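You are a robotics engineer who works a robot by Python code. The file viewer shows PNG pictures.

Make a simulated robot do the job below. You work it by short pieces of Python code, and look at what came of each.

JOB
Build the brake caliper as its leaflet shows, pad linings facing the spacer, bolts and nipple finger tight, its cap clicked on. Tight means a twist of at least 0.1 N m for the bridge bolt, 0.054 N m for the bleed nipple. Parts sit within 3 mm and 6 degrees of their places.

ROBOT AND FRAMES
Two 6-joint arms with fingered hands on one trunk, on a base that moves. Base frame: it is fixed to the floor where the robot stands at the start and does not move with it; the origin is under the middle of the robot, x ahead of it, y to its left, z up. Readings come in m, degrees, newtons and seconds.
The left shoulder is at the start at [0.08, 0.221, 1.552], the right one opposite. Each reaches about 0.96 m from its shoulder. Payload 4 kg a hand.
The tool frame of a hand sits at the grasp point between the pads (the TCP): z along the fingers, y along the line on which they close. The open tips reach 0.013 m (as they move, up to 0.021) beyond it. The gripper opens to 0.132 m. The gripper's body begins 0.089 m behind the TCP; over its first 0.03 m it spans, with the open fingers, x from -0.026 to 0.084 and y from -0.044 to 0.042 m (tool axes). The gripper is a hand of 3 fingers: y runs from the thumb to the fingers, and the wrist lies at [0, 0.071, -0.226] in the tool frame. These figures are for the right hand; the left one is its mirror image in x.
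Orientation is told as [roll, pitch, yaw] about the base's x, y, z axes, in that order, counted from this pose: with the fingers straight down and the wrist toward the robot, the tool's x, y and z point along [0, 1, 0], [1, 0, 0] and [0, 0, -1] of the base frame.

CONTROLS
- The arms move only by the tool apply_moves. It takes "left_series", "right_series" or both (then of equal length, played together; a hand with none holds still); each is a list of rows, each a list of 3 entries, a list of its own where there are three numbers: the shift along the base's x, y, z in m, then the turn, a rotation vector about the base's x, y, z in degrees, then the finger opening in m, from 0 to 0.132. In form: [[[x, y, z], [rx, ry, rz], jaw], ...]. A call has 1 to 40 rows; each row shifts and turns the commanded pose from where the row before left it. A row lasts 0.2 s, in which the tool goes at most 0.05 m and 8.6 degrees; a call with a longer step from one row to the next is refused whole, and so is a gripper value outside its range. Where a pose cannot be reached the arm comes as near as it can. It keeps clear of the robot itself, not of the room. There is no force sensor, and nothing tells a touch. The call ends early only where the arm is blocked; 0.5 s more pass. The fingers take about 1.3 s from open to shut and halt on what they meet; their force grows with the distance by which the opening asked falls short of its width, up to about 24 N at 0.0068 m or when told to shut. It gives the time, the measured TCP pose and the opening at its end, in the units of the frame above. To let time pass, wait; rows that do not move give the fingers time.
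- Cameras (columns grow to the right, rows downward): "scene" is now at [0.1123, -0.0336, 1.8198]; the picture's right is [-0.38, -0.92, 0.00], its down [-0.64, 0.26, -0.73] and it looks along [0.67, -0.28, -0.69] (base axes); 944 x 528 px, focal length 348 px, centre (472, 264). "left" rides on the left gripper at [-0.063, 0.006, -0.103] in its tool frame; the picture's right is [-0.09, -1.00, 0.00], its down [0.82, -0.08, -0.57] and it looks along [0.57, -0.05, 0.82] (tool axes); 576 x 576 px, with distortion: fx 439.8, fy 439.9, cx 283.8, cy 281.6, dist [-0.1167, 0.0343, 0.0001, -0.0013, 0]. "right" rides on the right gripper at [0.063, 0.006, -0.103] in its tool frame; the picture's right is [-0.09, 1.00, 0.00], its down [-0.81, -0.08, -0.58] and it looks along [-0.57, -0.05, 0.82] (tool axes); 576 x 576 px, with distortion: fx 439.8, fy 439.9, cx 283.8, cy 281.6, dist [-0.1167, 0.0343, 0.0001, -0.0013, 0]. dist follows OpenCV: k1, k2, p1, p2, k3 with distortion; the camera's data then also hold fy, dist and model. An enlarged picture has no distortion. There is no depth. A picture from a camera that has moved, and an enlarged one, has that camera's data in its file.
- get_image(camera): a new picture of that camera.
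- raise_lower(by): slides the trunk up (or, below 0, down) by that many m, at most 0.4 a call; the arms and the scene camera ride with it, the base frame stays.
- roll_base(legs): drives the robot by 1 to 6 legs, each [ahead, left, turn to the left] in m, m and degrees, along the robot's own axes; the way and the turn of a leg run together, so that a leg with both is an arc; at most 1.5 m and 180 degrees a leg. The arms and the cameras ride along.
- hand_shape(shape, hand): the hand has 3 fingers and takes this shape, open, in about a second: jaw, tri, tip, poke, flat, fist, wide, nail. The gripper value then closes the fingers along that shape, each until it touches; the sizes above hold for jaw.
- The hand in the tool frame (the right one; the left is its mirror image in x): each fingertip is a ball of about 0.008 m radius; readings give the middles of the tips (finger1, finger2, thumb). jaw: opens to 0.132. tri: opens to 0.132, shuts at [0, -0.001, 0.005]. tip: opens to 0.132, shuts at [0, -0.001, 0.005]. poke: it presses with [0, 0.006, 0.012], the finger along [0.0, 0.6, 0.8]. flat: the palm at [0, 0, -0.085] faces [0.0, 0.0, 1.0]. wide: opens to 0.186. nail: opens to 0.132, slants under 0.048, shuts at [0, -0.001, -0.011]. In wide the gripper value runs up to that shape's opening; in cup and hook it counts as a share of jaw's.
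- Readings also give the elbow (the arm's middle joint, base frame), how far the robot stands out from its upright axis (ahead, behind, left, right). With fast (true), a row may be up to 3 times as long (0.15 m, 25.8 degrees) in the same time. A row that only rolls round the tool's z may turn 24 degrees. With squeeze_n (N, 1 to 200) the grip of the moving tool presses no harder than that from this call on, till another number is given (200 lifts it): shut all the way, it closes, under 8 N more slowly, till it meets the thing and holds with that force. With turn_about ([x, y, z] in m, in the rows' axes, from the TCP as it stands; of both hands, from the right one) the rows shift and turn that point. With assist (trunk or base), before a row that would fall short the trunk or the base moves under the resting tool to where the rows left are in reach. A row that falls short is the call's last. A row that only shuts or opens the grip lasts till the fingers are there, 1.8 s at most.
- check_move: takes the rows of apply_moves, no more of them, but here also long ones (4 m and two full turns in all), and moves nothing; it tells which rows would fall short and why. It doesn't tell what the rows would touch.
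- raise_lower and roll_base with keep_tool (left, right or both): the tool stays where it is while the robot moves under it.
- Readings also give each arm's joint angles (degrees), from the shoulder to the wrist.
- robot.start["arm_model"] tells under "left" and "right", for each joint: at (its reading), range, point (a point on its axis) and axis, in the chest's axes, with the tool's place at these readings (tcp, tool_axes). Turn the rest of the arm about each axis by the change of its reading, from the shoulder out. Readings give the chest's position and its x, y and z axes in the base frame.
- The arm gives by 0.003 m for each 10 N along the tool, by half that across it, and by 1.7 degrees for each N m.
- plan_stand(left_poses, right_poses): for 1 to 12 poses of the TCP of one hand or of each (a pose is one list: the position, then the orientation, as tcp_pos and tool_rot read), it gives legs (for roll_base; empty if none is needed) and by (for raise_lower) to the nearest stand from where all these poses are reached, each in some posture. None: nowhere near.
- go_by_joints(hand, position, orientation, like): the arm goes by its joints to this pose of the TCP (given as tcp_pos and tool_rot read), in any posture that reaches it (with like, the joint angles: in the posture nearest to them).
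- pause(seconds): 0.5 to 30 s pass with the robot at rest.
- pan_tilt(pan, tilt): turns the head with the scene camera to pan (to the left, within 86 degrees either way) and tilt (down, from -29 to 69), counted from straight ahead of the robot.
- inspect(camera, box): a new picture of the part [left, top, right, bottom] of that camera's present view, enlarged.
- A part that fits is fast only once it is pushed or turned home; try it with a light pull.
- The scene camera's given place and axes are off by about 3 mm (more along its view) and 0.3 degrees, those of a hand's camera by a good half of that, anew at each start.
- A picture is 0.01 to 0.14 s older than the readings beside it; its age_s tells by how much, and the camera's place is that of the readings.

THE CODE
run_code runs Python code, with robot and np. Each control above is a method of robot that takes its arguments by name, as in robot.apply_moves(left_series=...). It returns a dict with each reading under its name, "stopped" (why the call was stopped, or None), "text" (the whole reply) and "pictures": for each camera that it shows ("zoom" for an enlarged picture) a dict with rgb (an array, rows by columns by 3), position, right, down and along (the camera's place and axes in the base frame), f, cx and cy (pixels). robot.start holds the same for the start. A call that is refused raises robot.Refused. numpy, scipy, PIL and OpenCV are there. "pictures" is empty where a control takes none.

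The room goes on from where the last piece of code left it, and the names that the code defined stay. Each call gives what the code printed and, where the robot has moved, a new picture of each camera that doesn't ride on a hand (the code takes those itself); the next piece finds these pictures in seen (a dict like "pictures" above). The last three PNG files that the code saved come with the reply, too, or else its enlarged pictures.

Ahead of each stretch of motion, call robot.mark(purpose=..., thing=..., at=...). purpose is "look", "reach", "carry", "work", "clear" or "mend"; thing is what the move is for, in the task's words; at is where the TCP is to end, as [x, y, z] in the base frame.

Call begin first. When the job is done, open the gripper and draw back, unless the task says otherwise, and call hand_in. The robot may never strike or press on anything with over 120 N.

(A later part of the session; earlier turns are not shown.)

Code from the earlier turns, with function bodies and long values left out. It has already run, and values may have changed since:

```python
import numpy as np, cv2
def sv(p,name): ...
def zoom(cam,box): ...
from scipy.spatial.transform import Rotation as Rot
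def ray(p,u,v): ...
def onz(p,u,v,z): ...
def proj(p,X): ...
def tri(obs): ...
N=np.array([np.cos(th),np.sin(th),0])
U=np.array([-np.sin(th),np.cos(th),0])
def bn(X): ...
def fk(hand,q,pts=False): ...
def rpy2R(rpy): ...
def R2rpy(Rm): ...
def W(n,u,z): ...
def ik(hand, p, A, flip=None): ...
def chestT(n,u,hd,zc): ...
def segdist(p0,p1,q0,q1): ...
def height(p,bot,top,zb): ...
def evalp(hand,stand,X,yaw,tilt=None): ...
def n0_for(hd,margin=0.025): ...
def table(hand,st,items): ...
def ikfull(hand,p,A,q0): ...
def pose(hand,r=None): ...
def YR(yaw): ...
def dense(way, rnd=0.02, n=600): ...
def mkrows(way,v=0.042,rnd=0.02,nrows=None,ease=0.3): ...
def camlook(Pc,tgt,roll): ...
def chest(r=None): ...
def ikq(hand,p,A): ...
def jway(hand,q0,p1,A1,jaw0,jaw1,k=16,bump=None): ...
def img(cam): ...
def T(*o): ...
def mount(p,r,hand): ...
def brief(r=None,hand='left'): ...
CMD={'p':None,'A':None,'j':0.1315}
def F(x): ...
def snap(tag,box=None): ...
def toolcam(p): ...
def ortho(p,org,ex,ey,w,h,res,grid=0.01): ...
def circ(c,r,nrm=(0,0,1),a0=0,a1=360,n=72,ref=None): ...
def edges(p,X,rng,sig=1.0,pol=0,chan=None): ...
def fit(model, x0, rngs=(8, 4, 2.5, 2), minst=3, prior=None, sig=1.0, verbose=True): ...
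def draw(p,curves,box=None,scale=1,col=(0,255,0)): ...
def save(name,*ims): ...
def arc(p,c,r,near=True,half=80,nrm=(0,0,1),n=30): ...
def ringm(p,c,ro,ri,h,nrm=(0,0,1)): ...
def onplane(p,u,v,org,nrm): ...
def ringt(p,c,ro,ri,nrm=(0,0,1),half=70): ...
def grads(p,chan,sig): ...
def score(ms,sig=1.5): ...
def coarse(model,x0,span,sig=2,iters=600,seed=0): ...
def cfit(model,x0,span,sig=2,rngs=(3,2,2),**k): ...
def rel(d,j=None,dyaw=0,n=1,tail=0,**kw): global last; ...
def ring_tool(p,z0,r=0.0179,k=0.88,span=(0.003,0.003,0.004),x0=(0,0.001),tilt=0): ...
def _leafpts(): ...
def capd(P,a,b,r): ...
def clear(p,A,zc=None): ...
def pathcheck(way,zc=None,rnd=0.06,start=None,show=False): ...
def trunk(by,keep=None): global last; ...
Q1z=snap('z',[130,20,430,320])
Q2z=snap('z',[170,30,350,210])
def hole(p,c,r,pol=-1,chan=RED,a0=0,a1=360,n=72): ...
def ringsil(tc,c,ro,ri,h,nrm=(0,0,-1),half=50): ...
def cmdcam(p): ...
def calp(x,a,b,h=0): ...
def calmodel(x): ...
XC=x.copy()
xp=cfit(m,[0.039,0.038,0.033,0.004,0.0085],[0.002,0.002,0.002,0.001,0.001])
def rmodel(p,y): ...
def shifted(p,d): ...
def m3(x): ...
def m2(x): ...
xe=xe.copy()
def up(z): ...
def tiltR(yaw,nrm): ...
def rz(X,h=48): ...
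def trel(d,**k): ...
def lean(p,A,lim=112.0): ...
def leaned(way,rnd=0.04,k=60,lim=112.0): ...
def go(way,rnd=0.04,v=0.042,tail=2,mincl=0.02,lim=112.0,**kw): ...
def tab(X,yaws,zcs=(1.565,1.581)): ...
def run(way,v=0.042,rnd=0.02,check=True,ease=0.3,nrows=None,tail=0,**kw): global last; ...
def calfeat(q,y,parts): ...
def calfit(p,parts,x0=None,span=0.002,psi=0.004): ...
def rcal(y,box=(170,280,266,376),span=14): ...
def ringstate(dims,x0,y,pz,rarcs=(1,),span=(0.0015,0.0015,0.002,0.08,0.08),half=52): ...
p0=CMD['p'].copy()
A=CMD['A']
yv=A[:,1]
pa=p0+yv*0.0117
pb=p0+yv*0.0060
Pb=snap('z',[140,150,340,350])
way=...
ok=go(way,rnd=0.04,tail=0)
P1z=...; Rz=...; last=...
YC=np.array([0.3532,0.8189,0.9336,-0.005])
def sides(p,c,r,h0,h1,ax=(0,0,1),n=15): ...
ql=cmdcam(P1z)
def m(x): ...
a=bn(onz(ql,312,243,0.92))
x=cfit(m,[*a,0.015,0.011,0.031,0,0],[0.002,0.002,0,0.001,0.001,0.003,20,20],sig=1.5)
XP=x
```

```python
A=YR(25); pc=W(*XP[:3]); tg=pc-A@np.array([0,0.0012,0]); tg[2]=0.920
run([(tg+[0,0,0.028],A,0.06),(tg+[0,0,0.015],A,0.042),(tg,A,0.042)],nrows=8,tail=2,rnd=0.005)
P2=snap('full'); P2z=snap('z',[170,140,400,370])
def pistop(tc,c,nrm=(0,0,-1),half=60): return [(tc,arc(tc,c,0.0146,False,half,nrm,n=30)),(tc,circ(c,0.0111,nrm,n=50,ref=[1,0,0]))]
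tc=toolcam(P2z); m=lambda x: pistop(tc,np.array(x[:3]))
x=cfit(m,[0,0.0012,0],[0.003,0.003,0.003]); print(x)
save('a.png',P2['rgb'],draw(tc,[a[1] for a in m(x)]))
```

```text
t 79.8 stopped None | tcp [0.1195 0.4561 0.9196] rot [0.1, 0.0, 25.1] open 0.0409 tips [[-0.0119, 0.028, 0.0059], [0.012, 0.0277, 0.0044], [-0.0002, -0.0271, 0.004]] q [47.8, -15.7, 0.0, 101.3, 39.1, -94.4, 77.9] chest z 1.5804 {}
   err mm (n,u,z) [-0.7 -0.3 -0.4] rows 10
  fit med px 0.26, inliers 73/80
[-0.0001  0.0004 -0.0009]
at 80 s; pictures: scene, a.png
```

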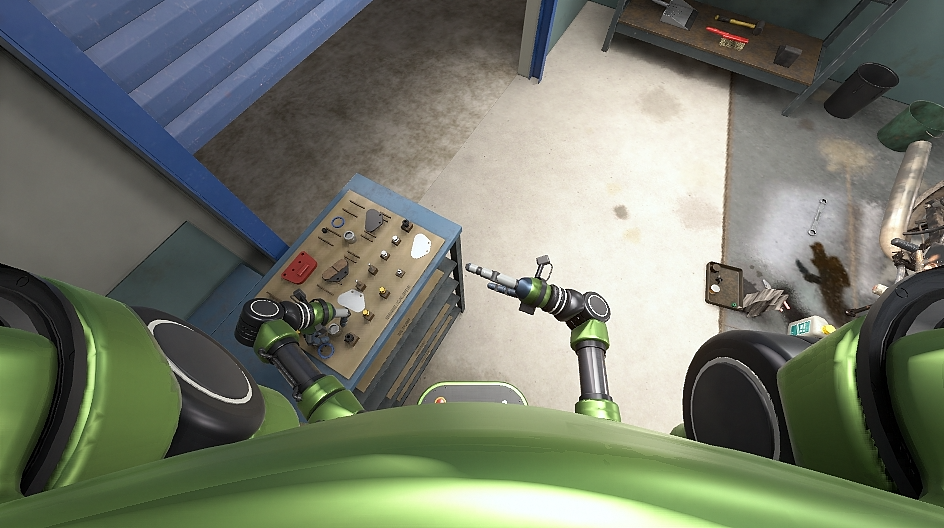

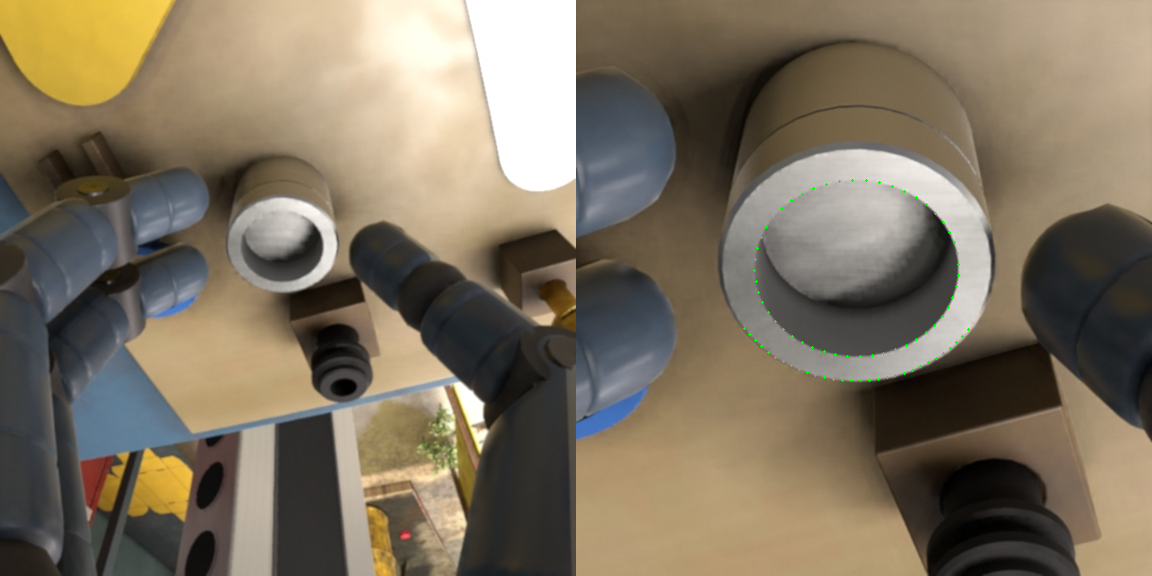

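```python
rel([0,0,0],j=0.0,squeeze_n=12)
Pg=snap('z',[170,140,400,370]); tc=toolcam(Pg); m=lambda x: pistop(tc,np.array(x[:3]),half=45)
xh=cfit(m,[0,0.001,-0.0005],[0.003,0.003,0.003]); print('in hand',xh)
BRt=calp(YC,0,-XC[4]); BLt=calp(YC,0,XC[4])
A=YR(25); tg=BRt-A@np.array([xh[0],xh[1],0]); tg[2]=0.9336+0.004+0.031+xh[2]
robot.mark(purpose='carry',thing='piston',at=F([tg[0],tg[1],0.947]))
hv=tg.copy(); hv[2]=1.015
way=[(up(0.99),A,0),(W(0.31,0.58,1.02),A,0),(hv,A,0),(tg,A,0)]
ok=go(way,rnd=0.03,v=0.04)
if ok:
    Q4=snap('low'); Q4z=snap('z',[170,110,400,340]); save('a.png',Q4['rgb'],Q4z['rgb'])
    Rb=zoom('right',[170,280,266,376]); save('b.png',Pg['rgb'],Rb['rgb'])
```

```text
t 81.3 stopped None | tcp [0.1194 0.456  0.9196] rot [0.1, 0.0, 25.1] open 0.0203 tips [[-0.0127, 0.0186, 0.0061], [0.0112, 0.0179, 0.0052], [0.0002, -0.0192, 0.0037]] q [47.8, -15.7, 0.0, 101.3, 39.1, -94.4, 77.9] chest z 1.5804 {}
   err mm [-0.8 -0.3 -0.4]
  fit med px 0.72, inliers 50/80
in hand [ 0.0001  0.002  -0.0012]
max lean 15.8, at end 0.0
path: clearance 0.037  wrist 112  reach 0.690  q1 89
t 86.5 stopped None | tcp [0.3524 0.7963 0.9672] rot [0.1, -0.1, 25.2] open 0.0199 tips [[-0.0118, 0.0187, 0.0045], [0.0112, 0.0179, 0.0052], [0.0002, -0.0192, 0.0037]] q [89.5, 33.8, 0.0, 46.3, 24.1, -112.2, 39.0] chest z 1.5811 {}
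   err mm (n,u,z) [ 0.1 -0.4 -0.2] rows 22
at 86 s; pictures: scene, a.png, b.png
```

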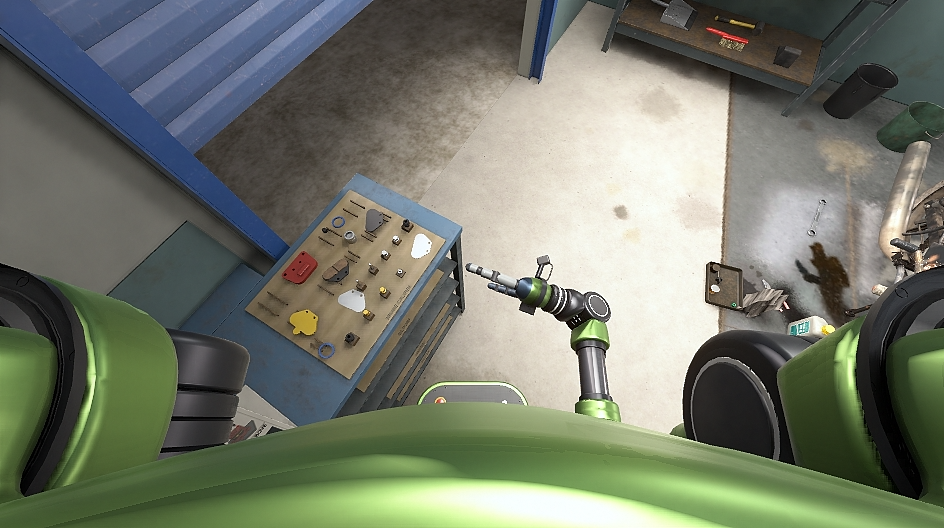

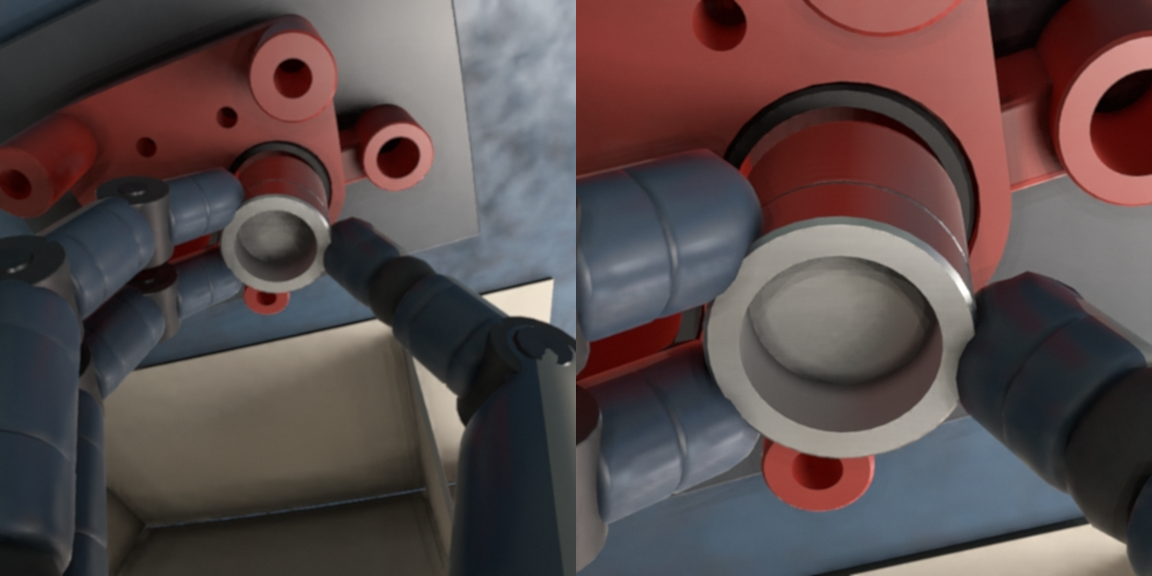

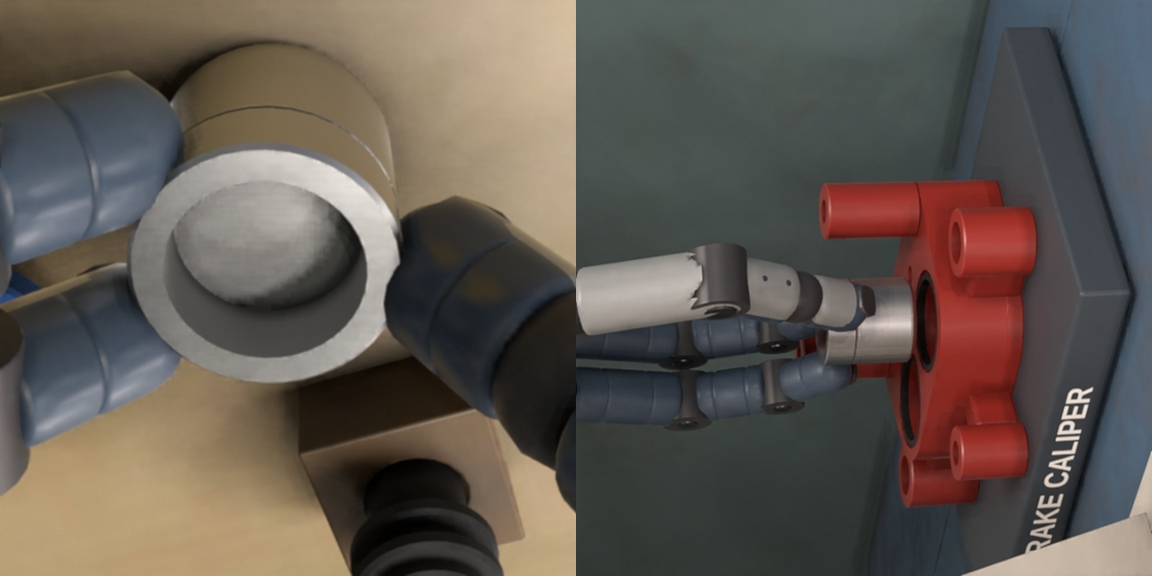

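```python
Q5z=snap('z',[120,10,450,340])
yR,ms=calfit(Q5z,['postR','earR','pinR','pinL',('R',-50,60)],x0=YC); print(yR)
def piststate(y,pz,x0,span=(0.0015,0.0015,0.002,0.04,0.04),rarc=(-80,80),lsides=(1,),bottom=True,rsd=(-0.012,-0.029)):
    Rs,d=rcal(y); ql=cmdcam(pz)
    def m3(x):
        ax=x[3]*N+x[4]*U+[0,0,1]; ax/=np.linalg.norm(ax); b=W(*x[:3]); c=b+0.031*ax
        o=pistop(ql,c,ax,half=42)
        if bottom: o+=[(ql,arc(ql,b+0.0006*ax,0.0149,True,45,ax))]
        sd=sides(ql,b,0.0149,0.003,0.018,ax); o+=[sd[i] for i in lsides]
        k=len(o)
        o+=sides(Rs,c,0.0149,rsd[0],rsd[1],ax)
        if bottom: o+=[(Rs,circ(b,0.0146,ax,*rarc,30,ref=Rs['position']-b))]
        m3.k=k; return o
    x=cfit(m3,x0,span,sig=1.5)
    print('shift',d,'piston bottom',x.round(5),'boreL',bn(calp(y,0,XC[4])),'boreR',bn(calp(y,0,-XC[4])))
    c=proj(Rs,W(*x[:3])).astype(int); o=m3(x)
    save('b.png',draw(Rs,[a[1] for a in o[m3.k:]],[c[0]-100,c[1]-70,c[0]+40,c[1]+70],4),draw(ql,[a[1] for a in o[:m3.k]]))
    return x
x=piststate(yR,Q4z,[0.3531,0.7985,0.9376,0,0],lsides=(0,))
```

```text
fit med px 0.25, inliers 149/155
[ 0.3531  0.8189  0.9339 -0.0034]
  fit med px 0.50, inliers 139/150
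  fit med px 0.49, inliers 111/185
shift [ 3.9291 -1.8905] piston bottom [0.3529 0.7981 0.9384 0.0115 0.0144] boreL [0.3532 0.8393 0.9339] boreR [0.3531 0.7985 0.9339]
at 86 s; pictures: b.png
```

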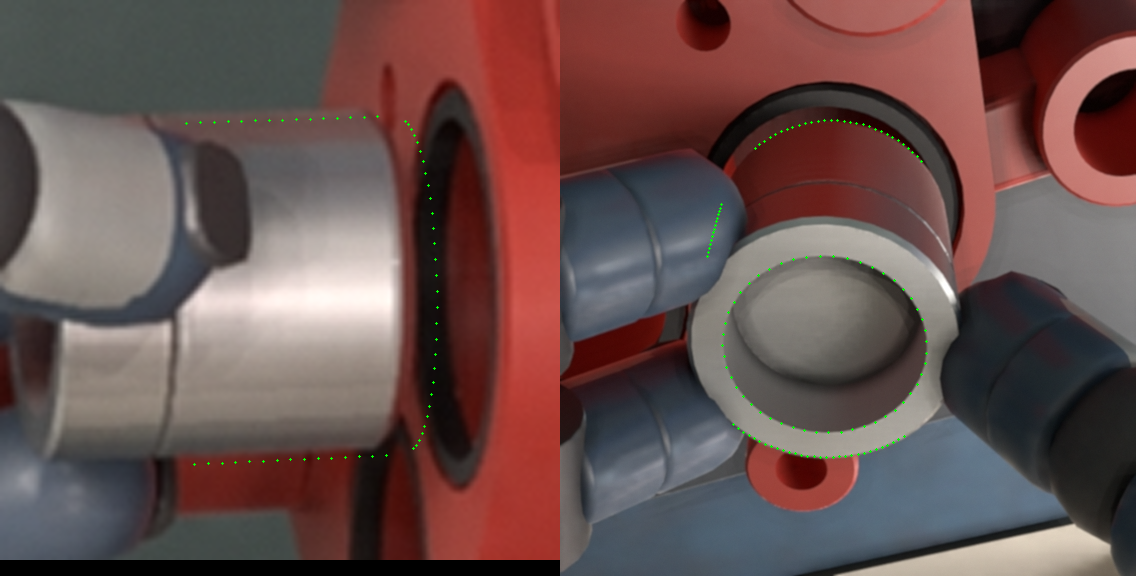

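```python
Rs,d=rcal(yR); ql=cmdcam(Q4z)
def m3(x,ql=ql,Rs=Rs):
    ax=x[3]*N+x[4]*U+[0,0,1]; ax/=np.linalg.norm(ax); b=W(*x[:3]); H,R_,ro,ri=x[5:9]; c=b+H*ax
    o=[(ql,arc(ql,c,ro,False,42,ax)),(ql,circ(c,ri,ax,n=50)),(ql,arc(ql,b+0.0006*ax,R_,True,45,ax)),sides(ql,b,R_,0.003,0.024,ax)[1]]
    o+=[sides(Rs,c,R_,-0.012,-0.028,ax,n=25)[0],sides(Rs,c,R_,-0.002,-0.028,ax,n=25)[1],(Rs,circ(b,R_-0.0005,ax,-75,75,30,ref=Rs['position']-b))]
    return o
x=cfit(m3,[0.3531,0.7985,0.9418,0,0,0.030,0.015,0.0143,0.0108],[0.002,0.002,0.0015,0.03,0.03,0.001,0.0003,0.0004,0.0004],sig=1.5); print(x.round(5),bn(calp(yR,0,-XC[4])))
c=proj(Rs,W(*x[:3])).astype(int); o=m3(x)
save('b.png',draw(Rs,[a[1] for a in o[4:]+rmodel(Rs,yR)],[c[0]-100,c[1]-130,c[0]+100,c[1]+130],3),draw(ql,[a[1] for a in o[:4]]))
```

```text
fit med px 0.50, inliers 140/150
  fit med px 0.24, inliers 196/205
[0.3538 0.7979 0.9414 0.0117 0.0123 0.0295 0.0149 0.0144 0.0109] [0.3531 0.7985 0.9339]
at 86 s; pictures: b.png
```

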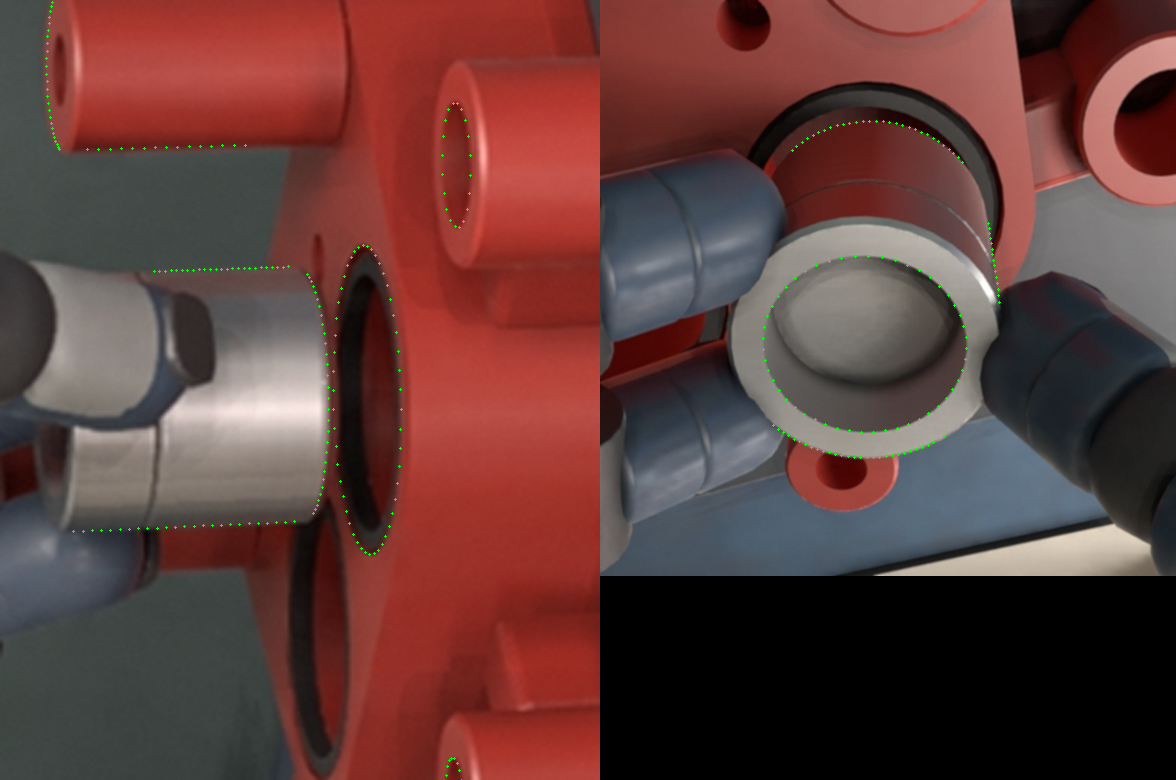

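```python
PD=dict(H=0.0295,R=0.0149,ro=0.0144,ri=0.0109)
def align(pt,ax,target,dyaw=0,n=3,tail=3,j=None,**kw):
    # move so that the held part's point pt goes to target and its axis ax becomes vertical
    ax=np.array(ax,float)/np.linalg.norm(ax); v=np.cross(ax,[0,0,1]); s=np.linalg.norm(v)
    Rm=Rot.from_euler('z',dyaw,degrees=True).as_matrix()@(Rot.from_rotvec(v/s*np.arcsin(s)).as_matrix() if s>1e-9 else np.eye(3))
    p=np.array(target)+Rm@(CMD['p']-pt)
    return run([(p,Rm@CMD['A'],CMD['j'] if j is None else j)],nrows=n,ease=0,tail=tail,check=False,**kw)
def piststate(y,pz,x0,span=(0.001,0.001,0.0015,0.02,0.02),bottom=True,rs=((-0.012,-0.028),(-0.002,-0.028)),ls=(0.003,0.024)):
    Rs,d=rcal(y); ql=cmdcam(pz)
    def m3(x):
        ax=x[3]*N+x[4]*U+[0,0,1]; ax/=np.linalg.norm(ax); b=W(*x[:3]); c=b+PD['H']*ax; R_=PD['R']
        o=[(ql,arc(ql,c,PD['ro'],False,42,ax)),(ql,circ(c,PD['ri'],ax,n=50)),sides(ql,b,R_,*ls,ax)[1]]
        if bottom: o+=[(ql,arc(ql,b+0.0006*ax,R_,True,45,ax))]
        m3.k=len(o)
        o+=[sides(Rs,c,R_,*rs[0],ax,n=25)[0],sides(Rs,c,R_,*rs[1],ax,n=25)[1]]
        if bottom: o+=[(Rs,circ(b,R_-0.0005,ax,-75,75,30,ref=Rs['position']-b))]
        return o
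    x=cfit(m3,x0,span,sig=1.5)
    print('shift',d,'piston bottom',x.round(5),'boreL',bn(calp(y,0,XC[4])),'boreR',bn(calp(y,0,-XC[4])))
    c=proj(Rs,W(*x[:3])).astype(int); o=m3(x)
    save('b.png',draw(Rs,[a[1] for a in o[m3.k:]],[c[0]-100,c[1]-70,c[0]+40,c[1]+70],4),draw(ql,[a[1] for a in o[:m3.k]]))
    return x
b=calp(yR,0,-XC[4])
align(W(*x[:3]),x[3]*N+x[4]*U+[0,0,1],b+[0,0,0.0012])
Q4z=snap('z',[170,110,400,340]); Q5z=snap('z',[120,10,450,340])
yR,ms=calfit(Q5z,['postR','earR','pinR','pinL',('R',-50,60)],x0=yR); print(yR)
x=piststate(yR,Q4z,[*bn(b+[0,0,0.0012]),0,0])
```

```text
t 87.7 stopped None | tcp [0.351  0.7965 0.9626] rot [-0.2, -0.7, 25.2] open 0.0199 tips [[-0.0118, 0.0187, 0.0045], [0.0112, 0.0179, 0.0052], [0.0002, -0.0192, 0.0037]] q [89.6, 33.3, 0.0, 46.4, 23.8, -111.1, 38.5] chest z 1.5811 {}
   err mm (n,u,z) [-0.2 -0.5  1.5] rows 6
  fit med px 0.25, inliers 136/155
[ 0.3531  0.8189  0.9334 -0.0053]
  fit med px 0.50, inliers 130/150
  fit med px 0.26, inliers 189/205
shift [ 2.2202 -2.2158] piston bottom [0.3529 0.7979 0.935  0.001  0.0053] boreL [0.3532 0.8393 0.9334] boreR [0.353  0.7985 0.9334]
at 88 s; pictures: scene, b.png
```

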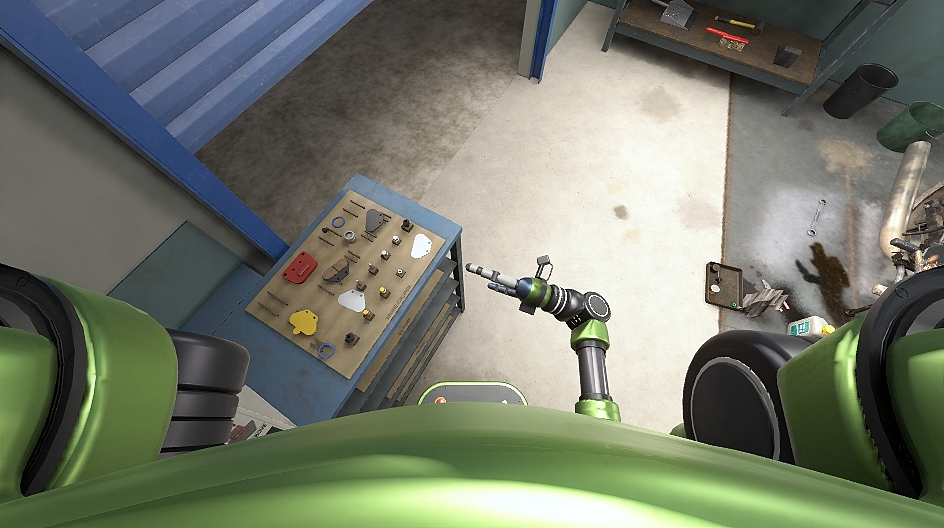

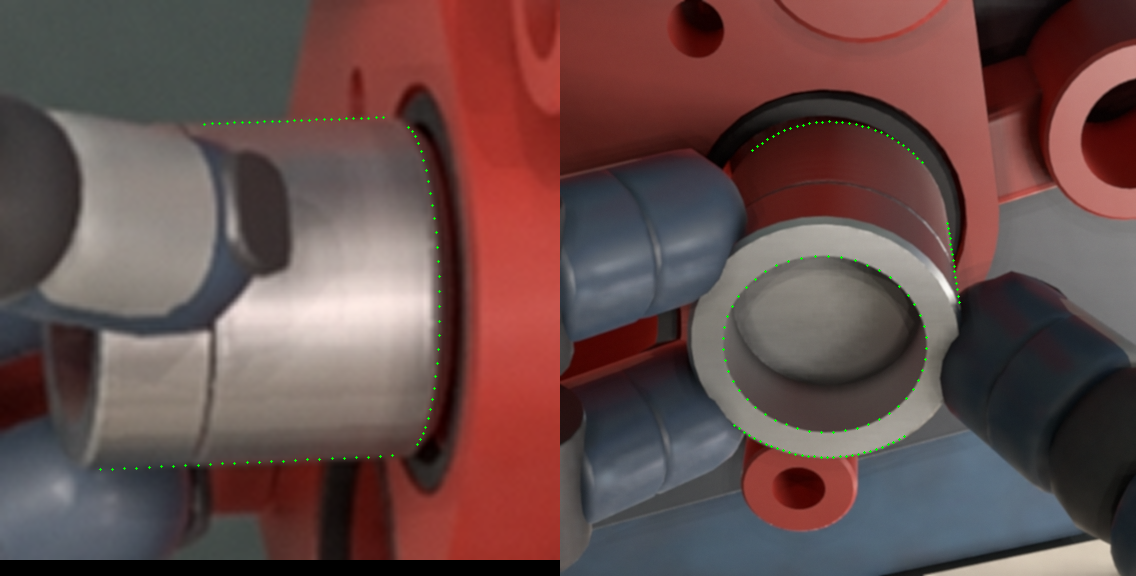

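```python
def seq(steps,tail=3,**kw):
    # steps: list of (dn,du,dz[,dyaw[,j]]) one row each
    global last
    rows=[]
    for s in steps:
        dw=s[0]*N+s[1]*U+np.array([0,0,s[2]]); dy=s[3] if len(s)>3 else 0
        if len(s)>4: CMD['j']=s[4]
        rows.append([F(dw),[0,0,float(dy)],float(CMD['j'])]); CMD['p']=CMD['p']+dw; CMD['A']=Rot.from_euler('z',dy,degrees=True).as_matrix()@CMD['A']
    rows+=[[[0,0,0],[0,0,0],float(CMD['j'])]]*tail
    last=robot.apply_moves(left_series=rows,**kw); brief(); print('   err mm',np.round((bn(pose('left')[0])-bn(CMD['p']))*1000,1),'cmd z %.4f'%CMD['p'][2])
seq([(0.0001,0.0006,-0.0004),(0,0,-0.001),(0,0,-0.002),(0,0,-0.002),(0,0,-0.002)])
Q4z=snap('z',[170,110,400,340]); Q5z=snap('z',[120,10,450,340])
yR,ms=calfit(Q5z,['postR','earR','pinR','pinL'],x0=yR); print(yR)
x=piststate(yR,Q4z,x+[0.0001,0.0006,-0.0074,0,0],bottom=False,rs=((-0.012,-0.021),(-0.002,-0.021)),ls=(0.009,0.024),span=(0.001,0.001,0.003,0.02,0.02))
```

```text
t 89.4 stopped None | tcp [0.3522 0.7967 0.9537] rot [-0.2, -0.7, 25.2] open 0.0199 tips [[-0.0118, 0.0187, 0.0045], [0.0112, 0.0179, 0.0052], [0.0002, -0.0192, 0.0037]] q [89.6, 34.1, 0.0, 43.5, 23.5, -109.3, 37.6] chest z 1.5811 {}
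   err mm [ 0.8 -0.9  0. ] cmd z 0.9537
  fit med px 0.27, inliers 113/142
[ 0.353   0.8188  0.934  -0.0037]
  fit med px 0.50, inliers 131/150
  fit med px 0.25, inliers 140/145
shift [ 4.0683 -2.3091] piston bottom [0.3529 0.7984 0.9275 0.0055 0.006 ] boreL [0.3531 0.8392 0.934 ] boreR [0.3529 0.7985 0.934 ]
at 89 s; pictures: scene, b.png
```

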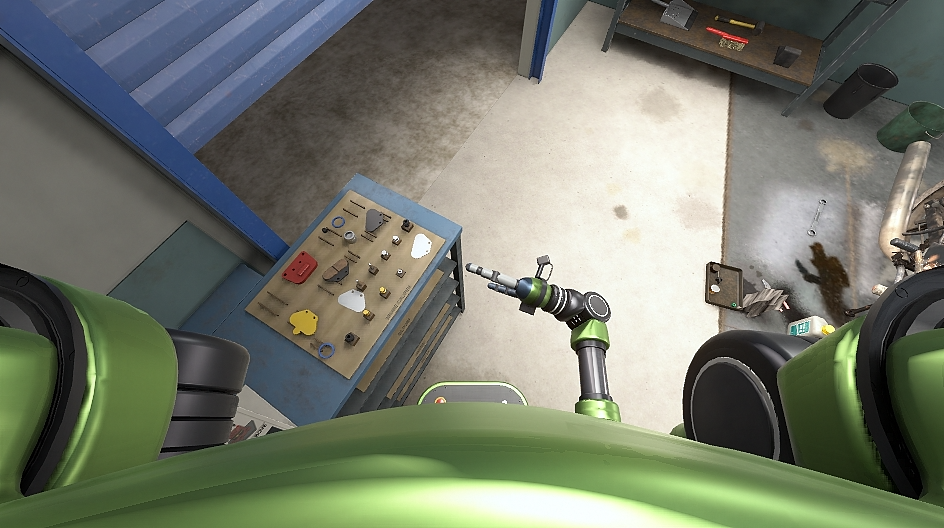

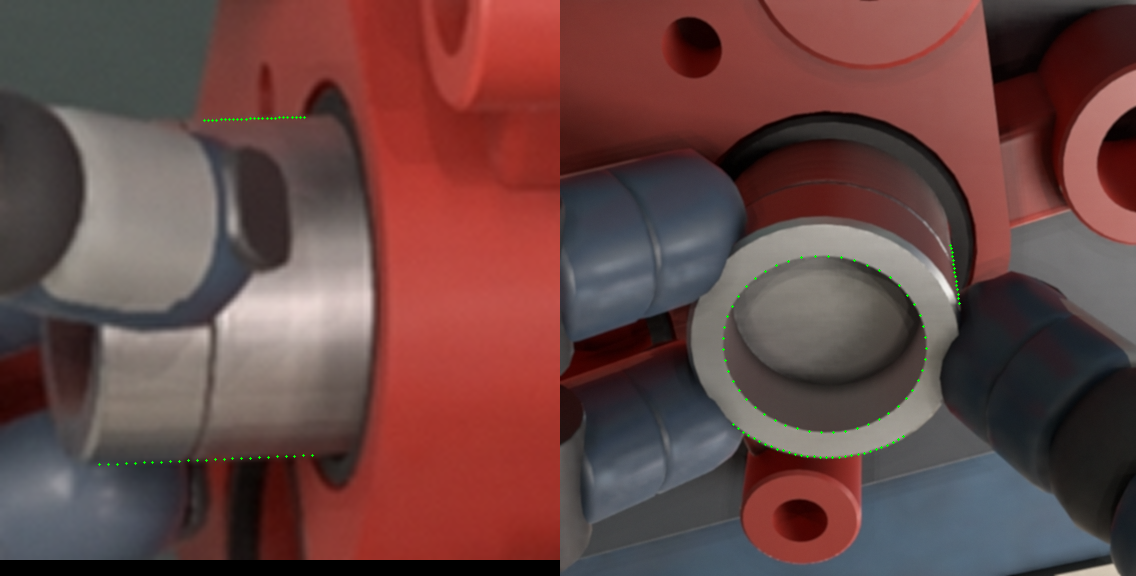

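```python
q=cmdcam(Q2z); 
m=lambda x:[hole(q,calp(np.r_[XC[:3]+[0.0014-0.0004,0.0024+0.00025,0],XC[3]],0,-XC[4],-x[0]),0.0153,pol=0,chan=None,a0=100,a1=260)]
xd=cfit(m,[0.022],[0.006]); print('bore depth',xd)
seq([(0,0,-0.0023)]*3,tail=2)
Pa=snap('z',[170,110,400,340])
robot.mark(purpose='clear',thing='piston',at=F(CMD['p']))
rel([0,0,0],j=0.031,tail=2)
Pb=snap('z',[170,110,400,340]); save('a.png',Pa['rgb'],Pb['rgb']); sv(zoom('right',[175,290,245,360]),'b.png')
```

```text
fit med px 0.50, inliers 51/72
bore depth [0.022]
t 90.5 stopped None | tcp [0.3513 0.7973 0.9467] rot [-0.2, -0.7, 25.2] open 0.0199 tips [[-0.0118, 0.0187, 0.0045], [0.0112, 0.0179, 0.0052], [0.0002, -0.0192, 0.0037]] q [89.6, 34.9, 0.0, 41.0, 23.3, -107.7, 36.8] chest z 1.5811 {}
   err mm [-0.1 -0.3 -0.1] cmd z 0.9468
t 92.1 stopped None | tcp [0.3513 0.7973 0.9469] rot [-0.2, -0.7, 25.2] open 0.0292 tips [[-0.0111, 0.0241, 0.0055], [0.0121, 0.0243, 0.0048], [0.0002, -0.0241, 0.0053]] q [89.6, 34.8, 0.0, 41.0, 23.3, -107.7, 36.8] chest z 1.5811 {}
   err mm [-0.1 -0.3  0.1]
at 92 s; pictures: scene, a.png, b.png
```

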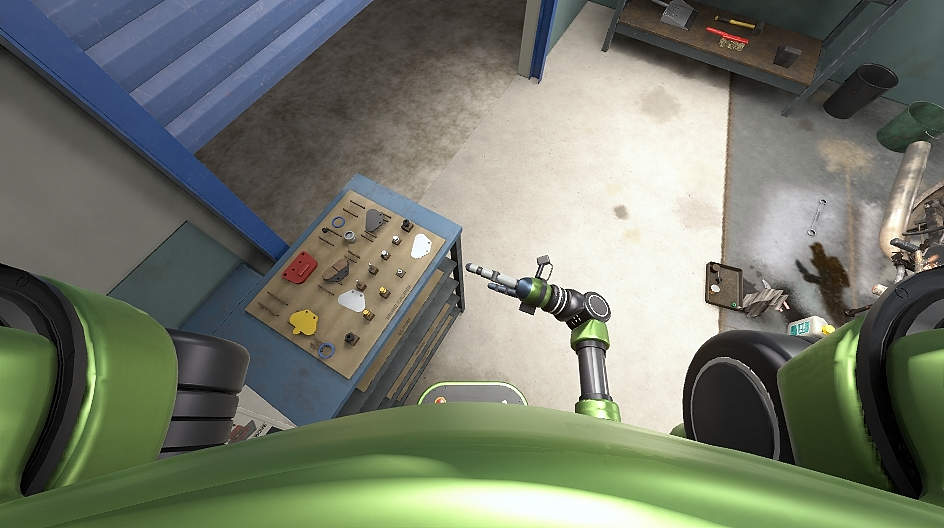

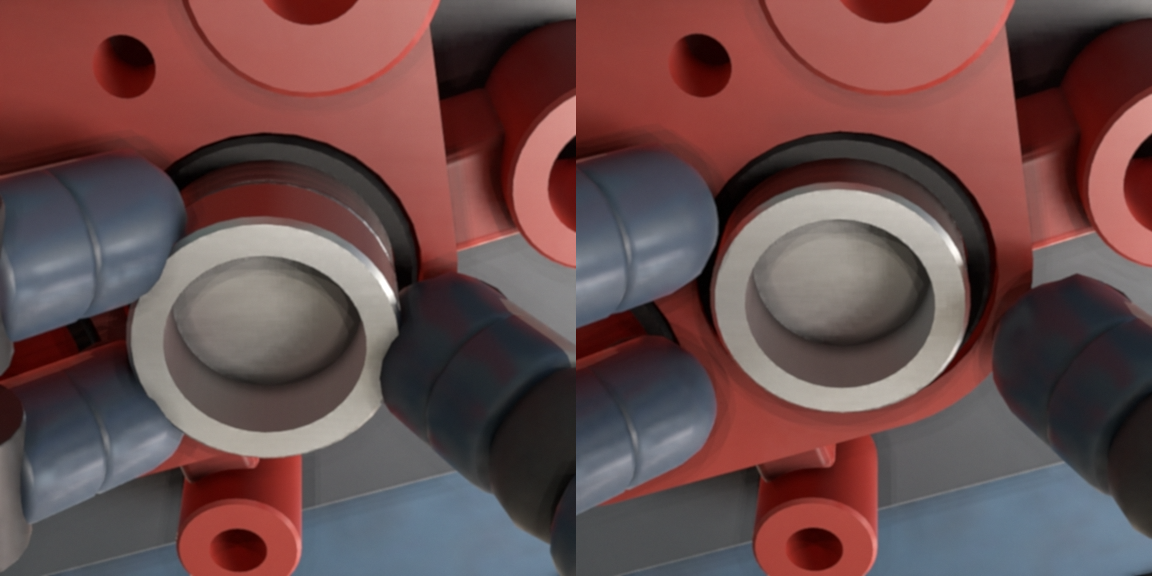

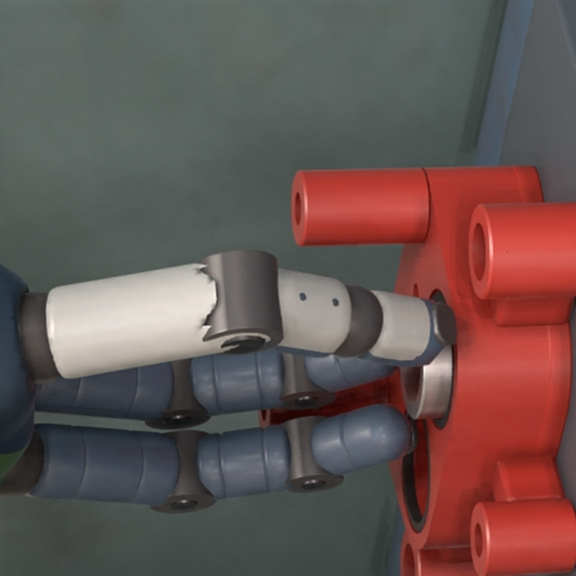

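```python
Q5z=snap('z',[120,10,450,340]); yR,ms=calfit(Q5z,['postR','earR','pinR'],x0=yR); print(yR)
ql=cmdcam(Pb); b=calp(yR,0,-XC[4])
m=lambda x:[(ql,circ(b+x[0]*N+x[1]*U+[0,0,x[2]],PD['ri'],n=60)),(ql,arc(ql,b+x[0]*N+x[1]*U+[0,0,x[2]],PD['ro'],False,70))]
x=cfit(m,[0,0,0.0075],[0.0004,0.0004,0.004]); print(x)
q=cmdcam(Q2z)
yq,ms=calfit(Q1z,['R',('L',-100,100),'pinR','nip'],x0=YC); print(yq)
m=lambda x:[hole(q,calp(yq,0,-XC[4],-x[0]),0.0153,pol=0,chan=None,a0=110,a1=250)]
xd=cfit(m,[0.024],[0.005]); print('bore depth',xd); save('a.png',draw(q,[m(xd)[0][1]]+[a[1] for a in ms]))
```

```text
fit med px 0.25, inliers 96/116
[ 0.3529  0.8188  0.934  -0.0023]
  fit med px 0.02, inliers 81/90
[-0.      0.0006  0.0064]
  fit med px 0.24, inliers 110/122
[ 0.3534  0.8187  0.9346 -0.0042]
  fit med px 0.49, inliers 60/72
bore depth [0.022]
at 92 s; pictures: a.png
```

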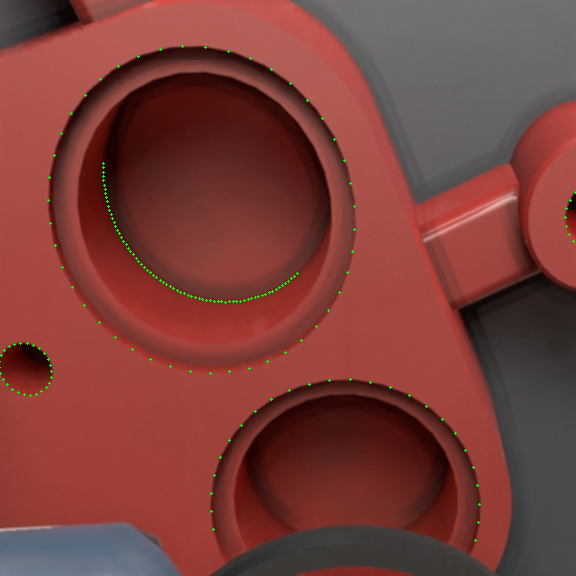

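```python
print(clear(W(0.265,0.209,0.92),YR(0)))
robot.mark(purpose='reach',thing='piston (second)',at=F(W(0.265,0.209,0.92)))
way=[(up(0.995),CMD['A'],0.031),(W(0.33,0.58,1.01),YR(25),0.042),(W(0.275,0.25,0.99),YR(5),0.042),(W(0.265,0.209,0.95),YR(0),0.042)]
ok=go(way,rnd=0.04)
P1=snap('pist2 hover'); P1z=snap('z',[170,90,390,310])
def pistop(tc,c,nrm=(0,0,-1),half=60): return [(tc,arc(tc,c,PD['ro'],False,half,nrm,n=30)),(tc,circ(c,PD['ri'],nrm,n=50,ref=[1,0,0]))]
tc=toolcam(P1z); m=lambda x: pistop(tc,np.array(x[:3]))
x=cfit(m,[0,0.0,0.028],[0.005,0.005,0.004]); print(x,bn(CMD['p']+CMD['A']@x))
save('a.png',P1['rgb'],draw(tc,[a[1] for a in m(x)]))
```

```text
{'cl': np.float64(0.23347549978415189), 'q6': np.float64(84.63934760392866), 'D': np.float64(0.6975471403633612), 'q1': np.float64(22.891667256793447), 'q4': np.float64(41.416217389241616)}
max lean 11.4, at end 0.0
path: clearance 0.032  wrist 112  reach 0.692  q1 89
t 97.0 stopped None | tcp [0.2637 0.2082 0.9508] rot [0.4, -0.1, 0.2] open 0.0388 tips [[-0.0117, 0.0293, 0.0065], [0.0118, 0.0287, 0.0057], [-0.0002, -0.0302, 0.0048]] q [23.3, 28.2, 0.0, 52.9, 38.7, -91.2, 74.8] chest z 1.5816 {}
   err mm (n,u,z) [-1.3 -0.8  0.8] rows 23
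  fit med px 0.25, inliers 76/80
[0.0058 0.0015 0.0289] [0.2623 0.2144 0.9211]
at 97 s; pictures: scene, a.png
```

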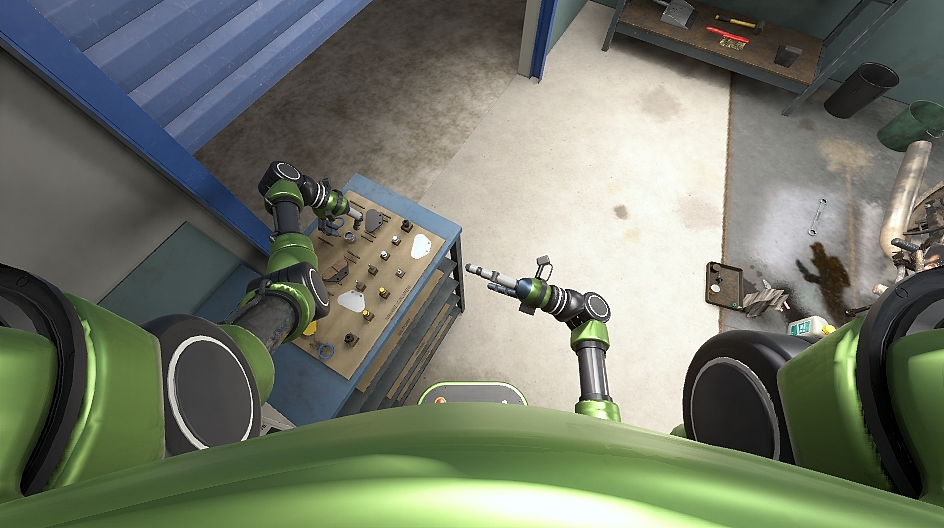

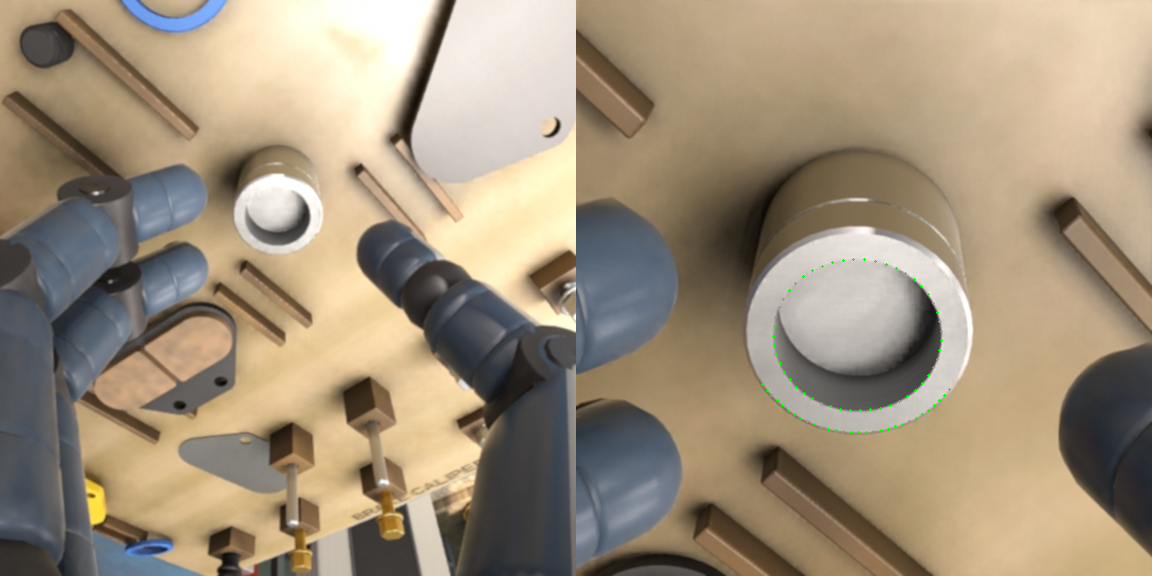

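```python
A=YR(0); pc=CMD['p']+CMD['A']@x; tg=pc-A@np.array([0,0.0014,0]); tg[2]=0.920
run([(tg+[0,0,0.018],A,0.042),(tg,A,0.042)],nrows=5,tail=2,rnd=0.005)
P2z=snap('z',[170,140,400,370]); tc=toolcam(P2z); m=lambda x: pistop(tc,np.array(x[:3]))
x=cfit(m,[0,0.0012,-0.002],[0.003,0.003,0.003]); print(x)
if abs(x[0]+0.001)<0.002 and abs(x[1]-0.0014)<0.002:
    rel([0,0,0],j=0.0,squeeze_n=12)
    Pg=snap('z',[170,140,400,370]); tc=toolcam(Pg); m=lambda x: pistop(tc,np.array(x[:3]),half=45)
    xh=cfit(m,[-0.001,0.002,-0.003],[0.003,0.003,0.003]); print('in hand',xh)
    A=YR(-70.5); tg=BLt-A@np.array([xh[0],xh[1],0]); tg[2]=0.9338+0.005+PD['H']+xh[2]
    robot.mark(purpose='carry',thing='piston (second)',at=F([tg[0],tg[1],0.948]))
    hv=tg.copy(); hv[2]=1.015
    way=[(up(0.98),CMD['A'],0),(W(0.33,0.55,1.02),YR(0),0),(hv,A,0),(tg,A,0)]
    ok=go(way,rnd=0.03,v=0.04)
    if ok:
        Q4z=snap('z',[170,110,400,340]); Q5z=snap('z',[110,0,450,340])
        save('a.png',Q5z['rgb'],Q4z['rgb']); sv(zoom('right',[170,280,266,376]),'b.png')
```

```text
t 98.5 stopped None | tcp [0.2615 0.2119 0.9211] rot [0.4, -0.1, 0.2] open 0.0388 tips [[-0.0117, 0.0293, 0.0065], [0.0118, 0.0287, 0.0057], [-0.0002, -0.0302, 0.0048]] q [23.5, 29.4, 0.0, 45.6, 38.8, -86.5, 70.8] chest z 1.5816 {}
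   err mm (n,u,z) [ 0.3 -1.6  1.1] rows 7
  fit med px 0.44, inliers 73/80
[ 0.0009  0.0007 -0.0014]
t 100.0 stopped None | tcp [0.2613 0.2118 0.921 ] rot [0.4, -0.1, 0.2] open 0.0211 tips [[-0.0114, 0.0181, 0.0055], [0.0123, 0.0195, 0.0047], [-0.0006, -0.019, 0.0047]] q [23.5, 29.3, 0.0, 45.7, 38.8, -86.5, 70.8] chest z 1.5816 {}
   err mm [-0.  -1.7  1. ]
  fit med px 0.75, inliers 48/80
in hand [ 0.0009  0.0024 -0.0024]
max lean 30.6, at end 0.0
path: clearance 0.034  wrist 112  reach 0.694  q1 83
t 107.3 stopped None | tcp [0.3514 0.8397 0.9663] rot [0.1, 0.2, -70.4] open 0.0209 tips [[-0.0121, 0.018, 0.005], [0.0122, 0.0176, 0.0047], [-0.0006, -0.019, 0.0047]] q [83.0, 34.8, 0.0, 44.3, -32.0, -103.6, -53.5] chest z 1.5816 {}
   err mm (n,u,z) [ 0.6 -0.   0.4] rows 36
at 107 s; pictures: scene, a.png, b.png
```

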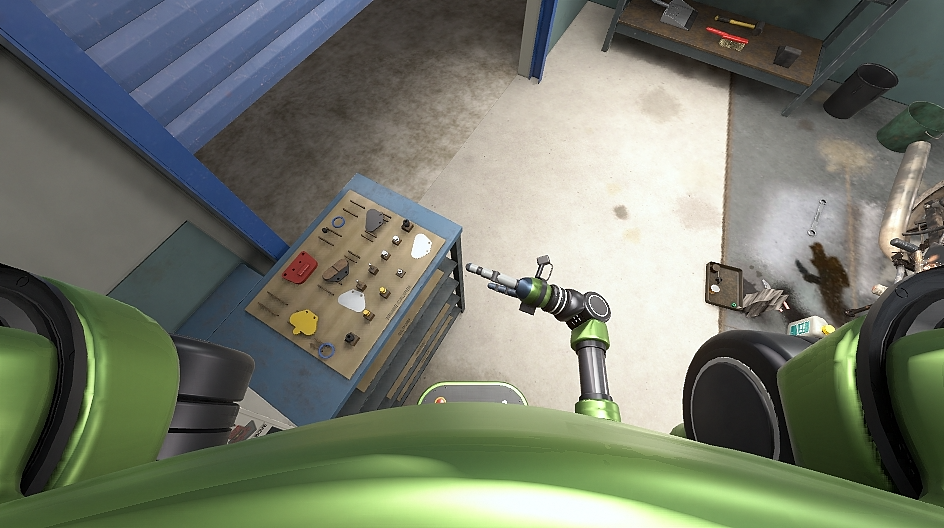

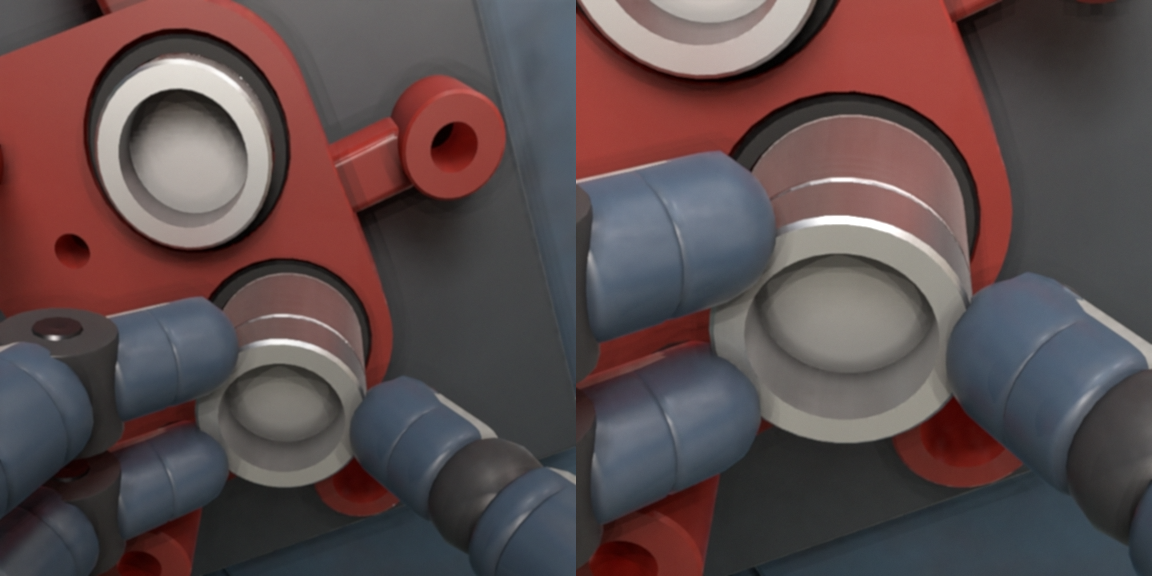

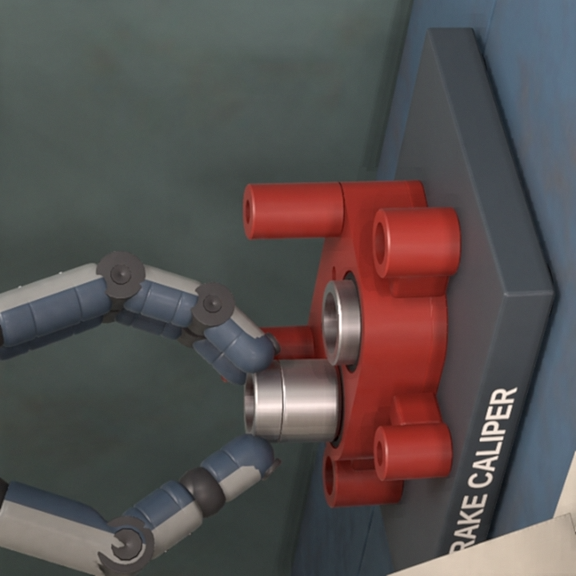

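```python
def rmodel(p,y,use=('post','nip','ear')):
    o=[]
    if 'post' in use:
        pc=calp(y,xp[0],-xp[1],xp[2]); o+=[(p,arc(p,pc,xp[4]-0.0002,False,80,n=30))]+sides(p,pc,xp[4],-0.003,-0.028,n=20)
    if 'postside' in use:
        pc=calp(y,xp[0],-xp[1],xp[2]); o+=sides(p,pc,xp[4],-0.003,-0.028,n=20)
    if 'nip' in use: o+=[(p,circ(calp(y,XC[9],0,XC[10]),XC[11],n=24))]
    if 'ear' in use: o+=[(p,circ(calp(y,xe[0],-xe[1],xe[2]),xe[3],n=36))]
    return o
yR,ms=calfit(Q5z,[('R',-70,70),('L',-40,60),'pinR','nip'],x0=YC); print(yR)
x=piststate(yR,Q4z,[0.3533,0.8393,0.937,0,0],span=(0.002,0.002,0.004,0.04,0.04),rs=((-0.012,-0.026),(-0.012,-0.026)))
```

```text
fit med px 0.02, inliers 70/81
[ 0.3521  0.8195  0.9339 -0.0044]
  fit med px 0.59, inliers 118/130
  fit med px 0.25, inliers 171/205
shift [ 3.3397 -5.6573] piston bottom [0.3507 0.8391 0.9354 0.0553 0.0166] boreL [0.3522 0.8398 0.9339] boreR [0.352  0.7991 0.9339]
at 107 s; pictures: b.png
```

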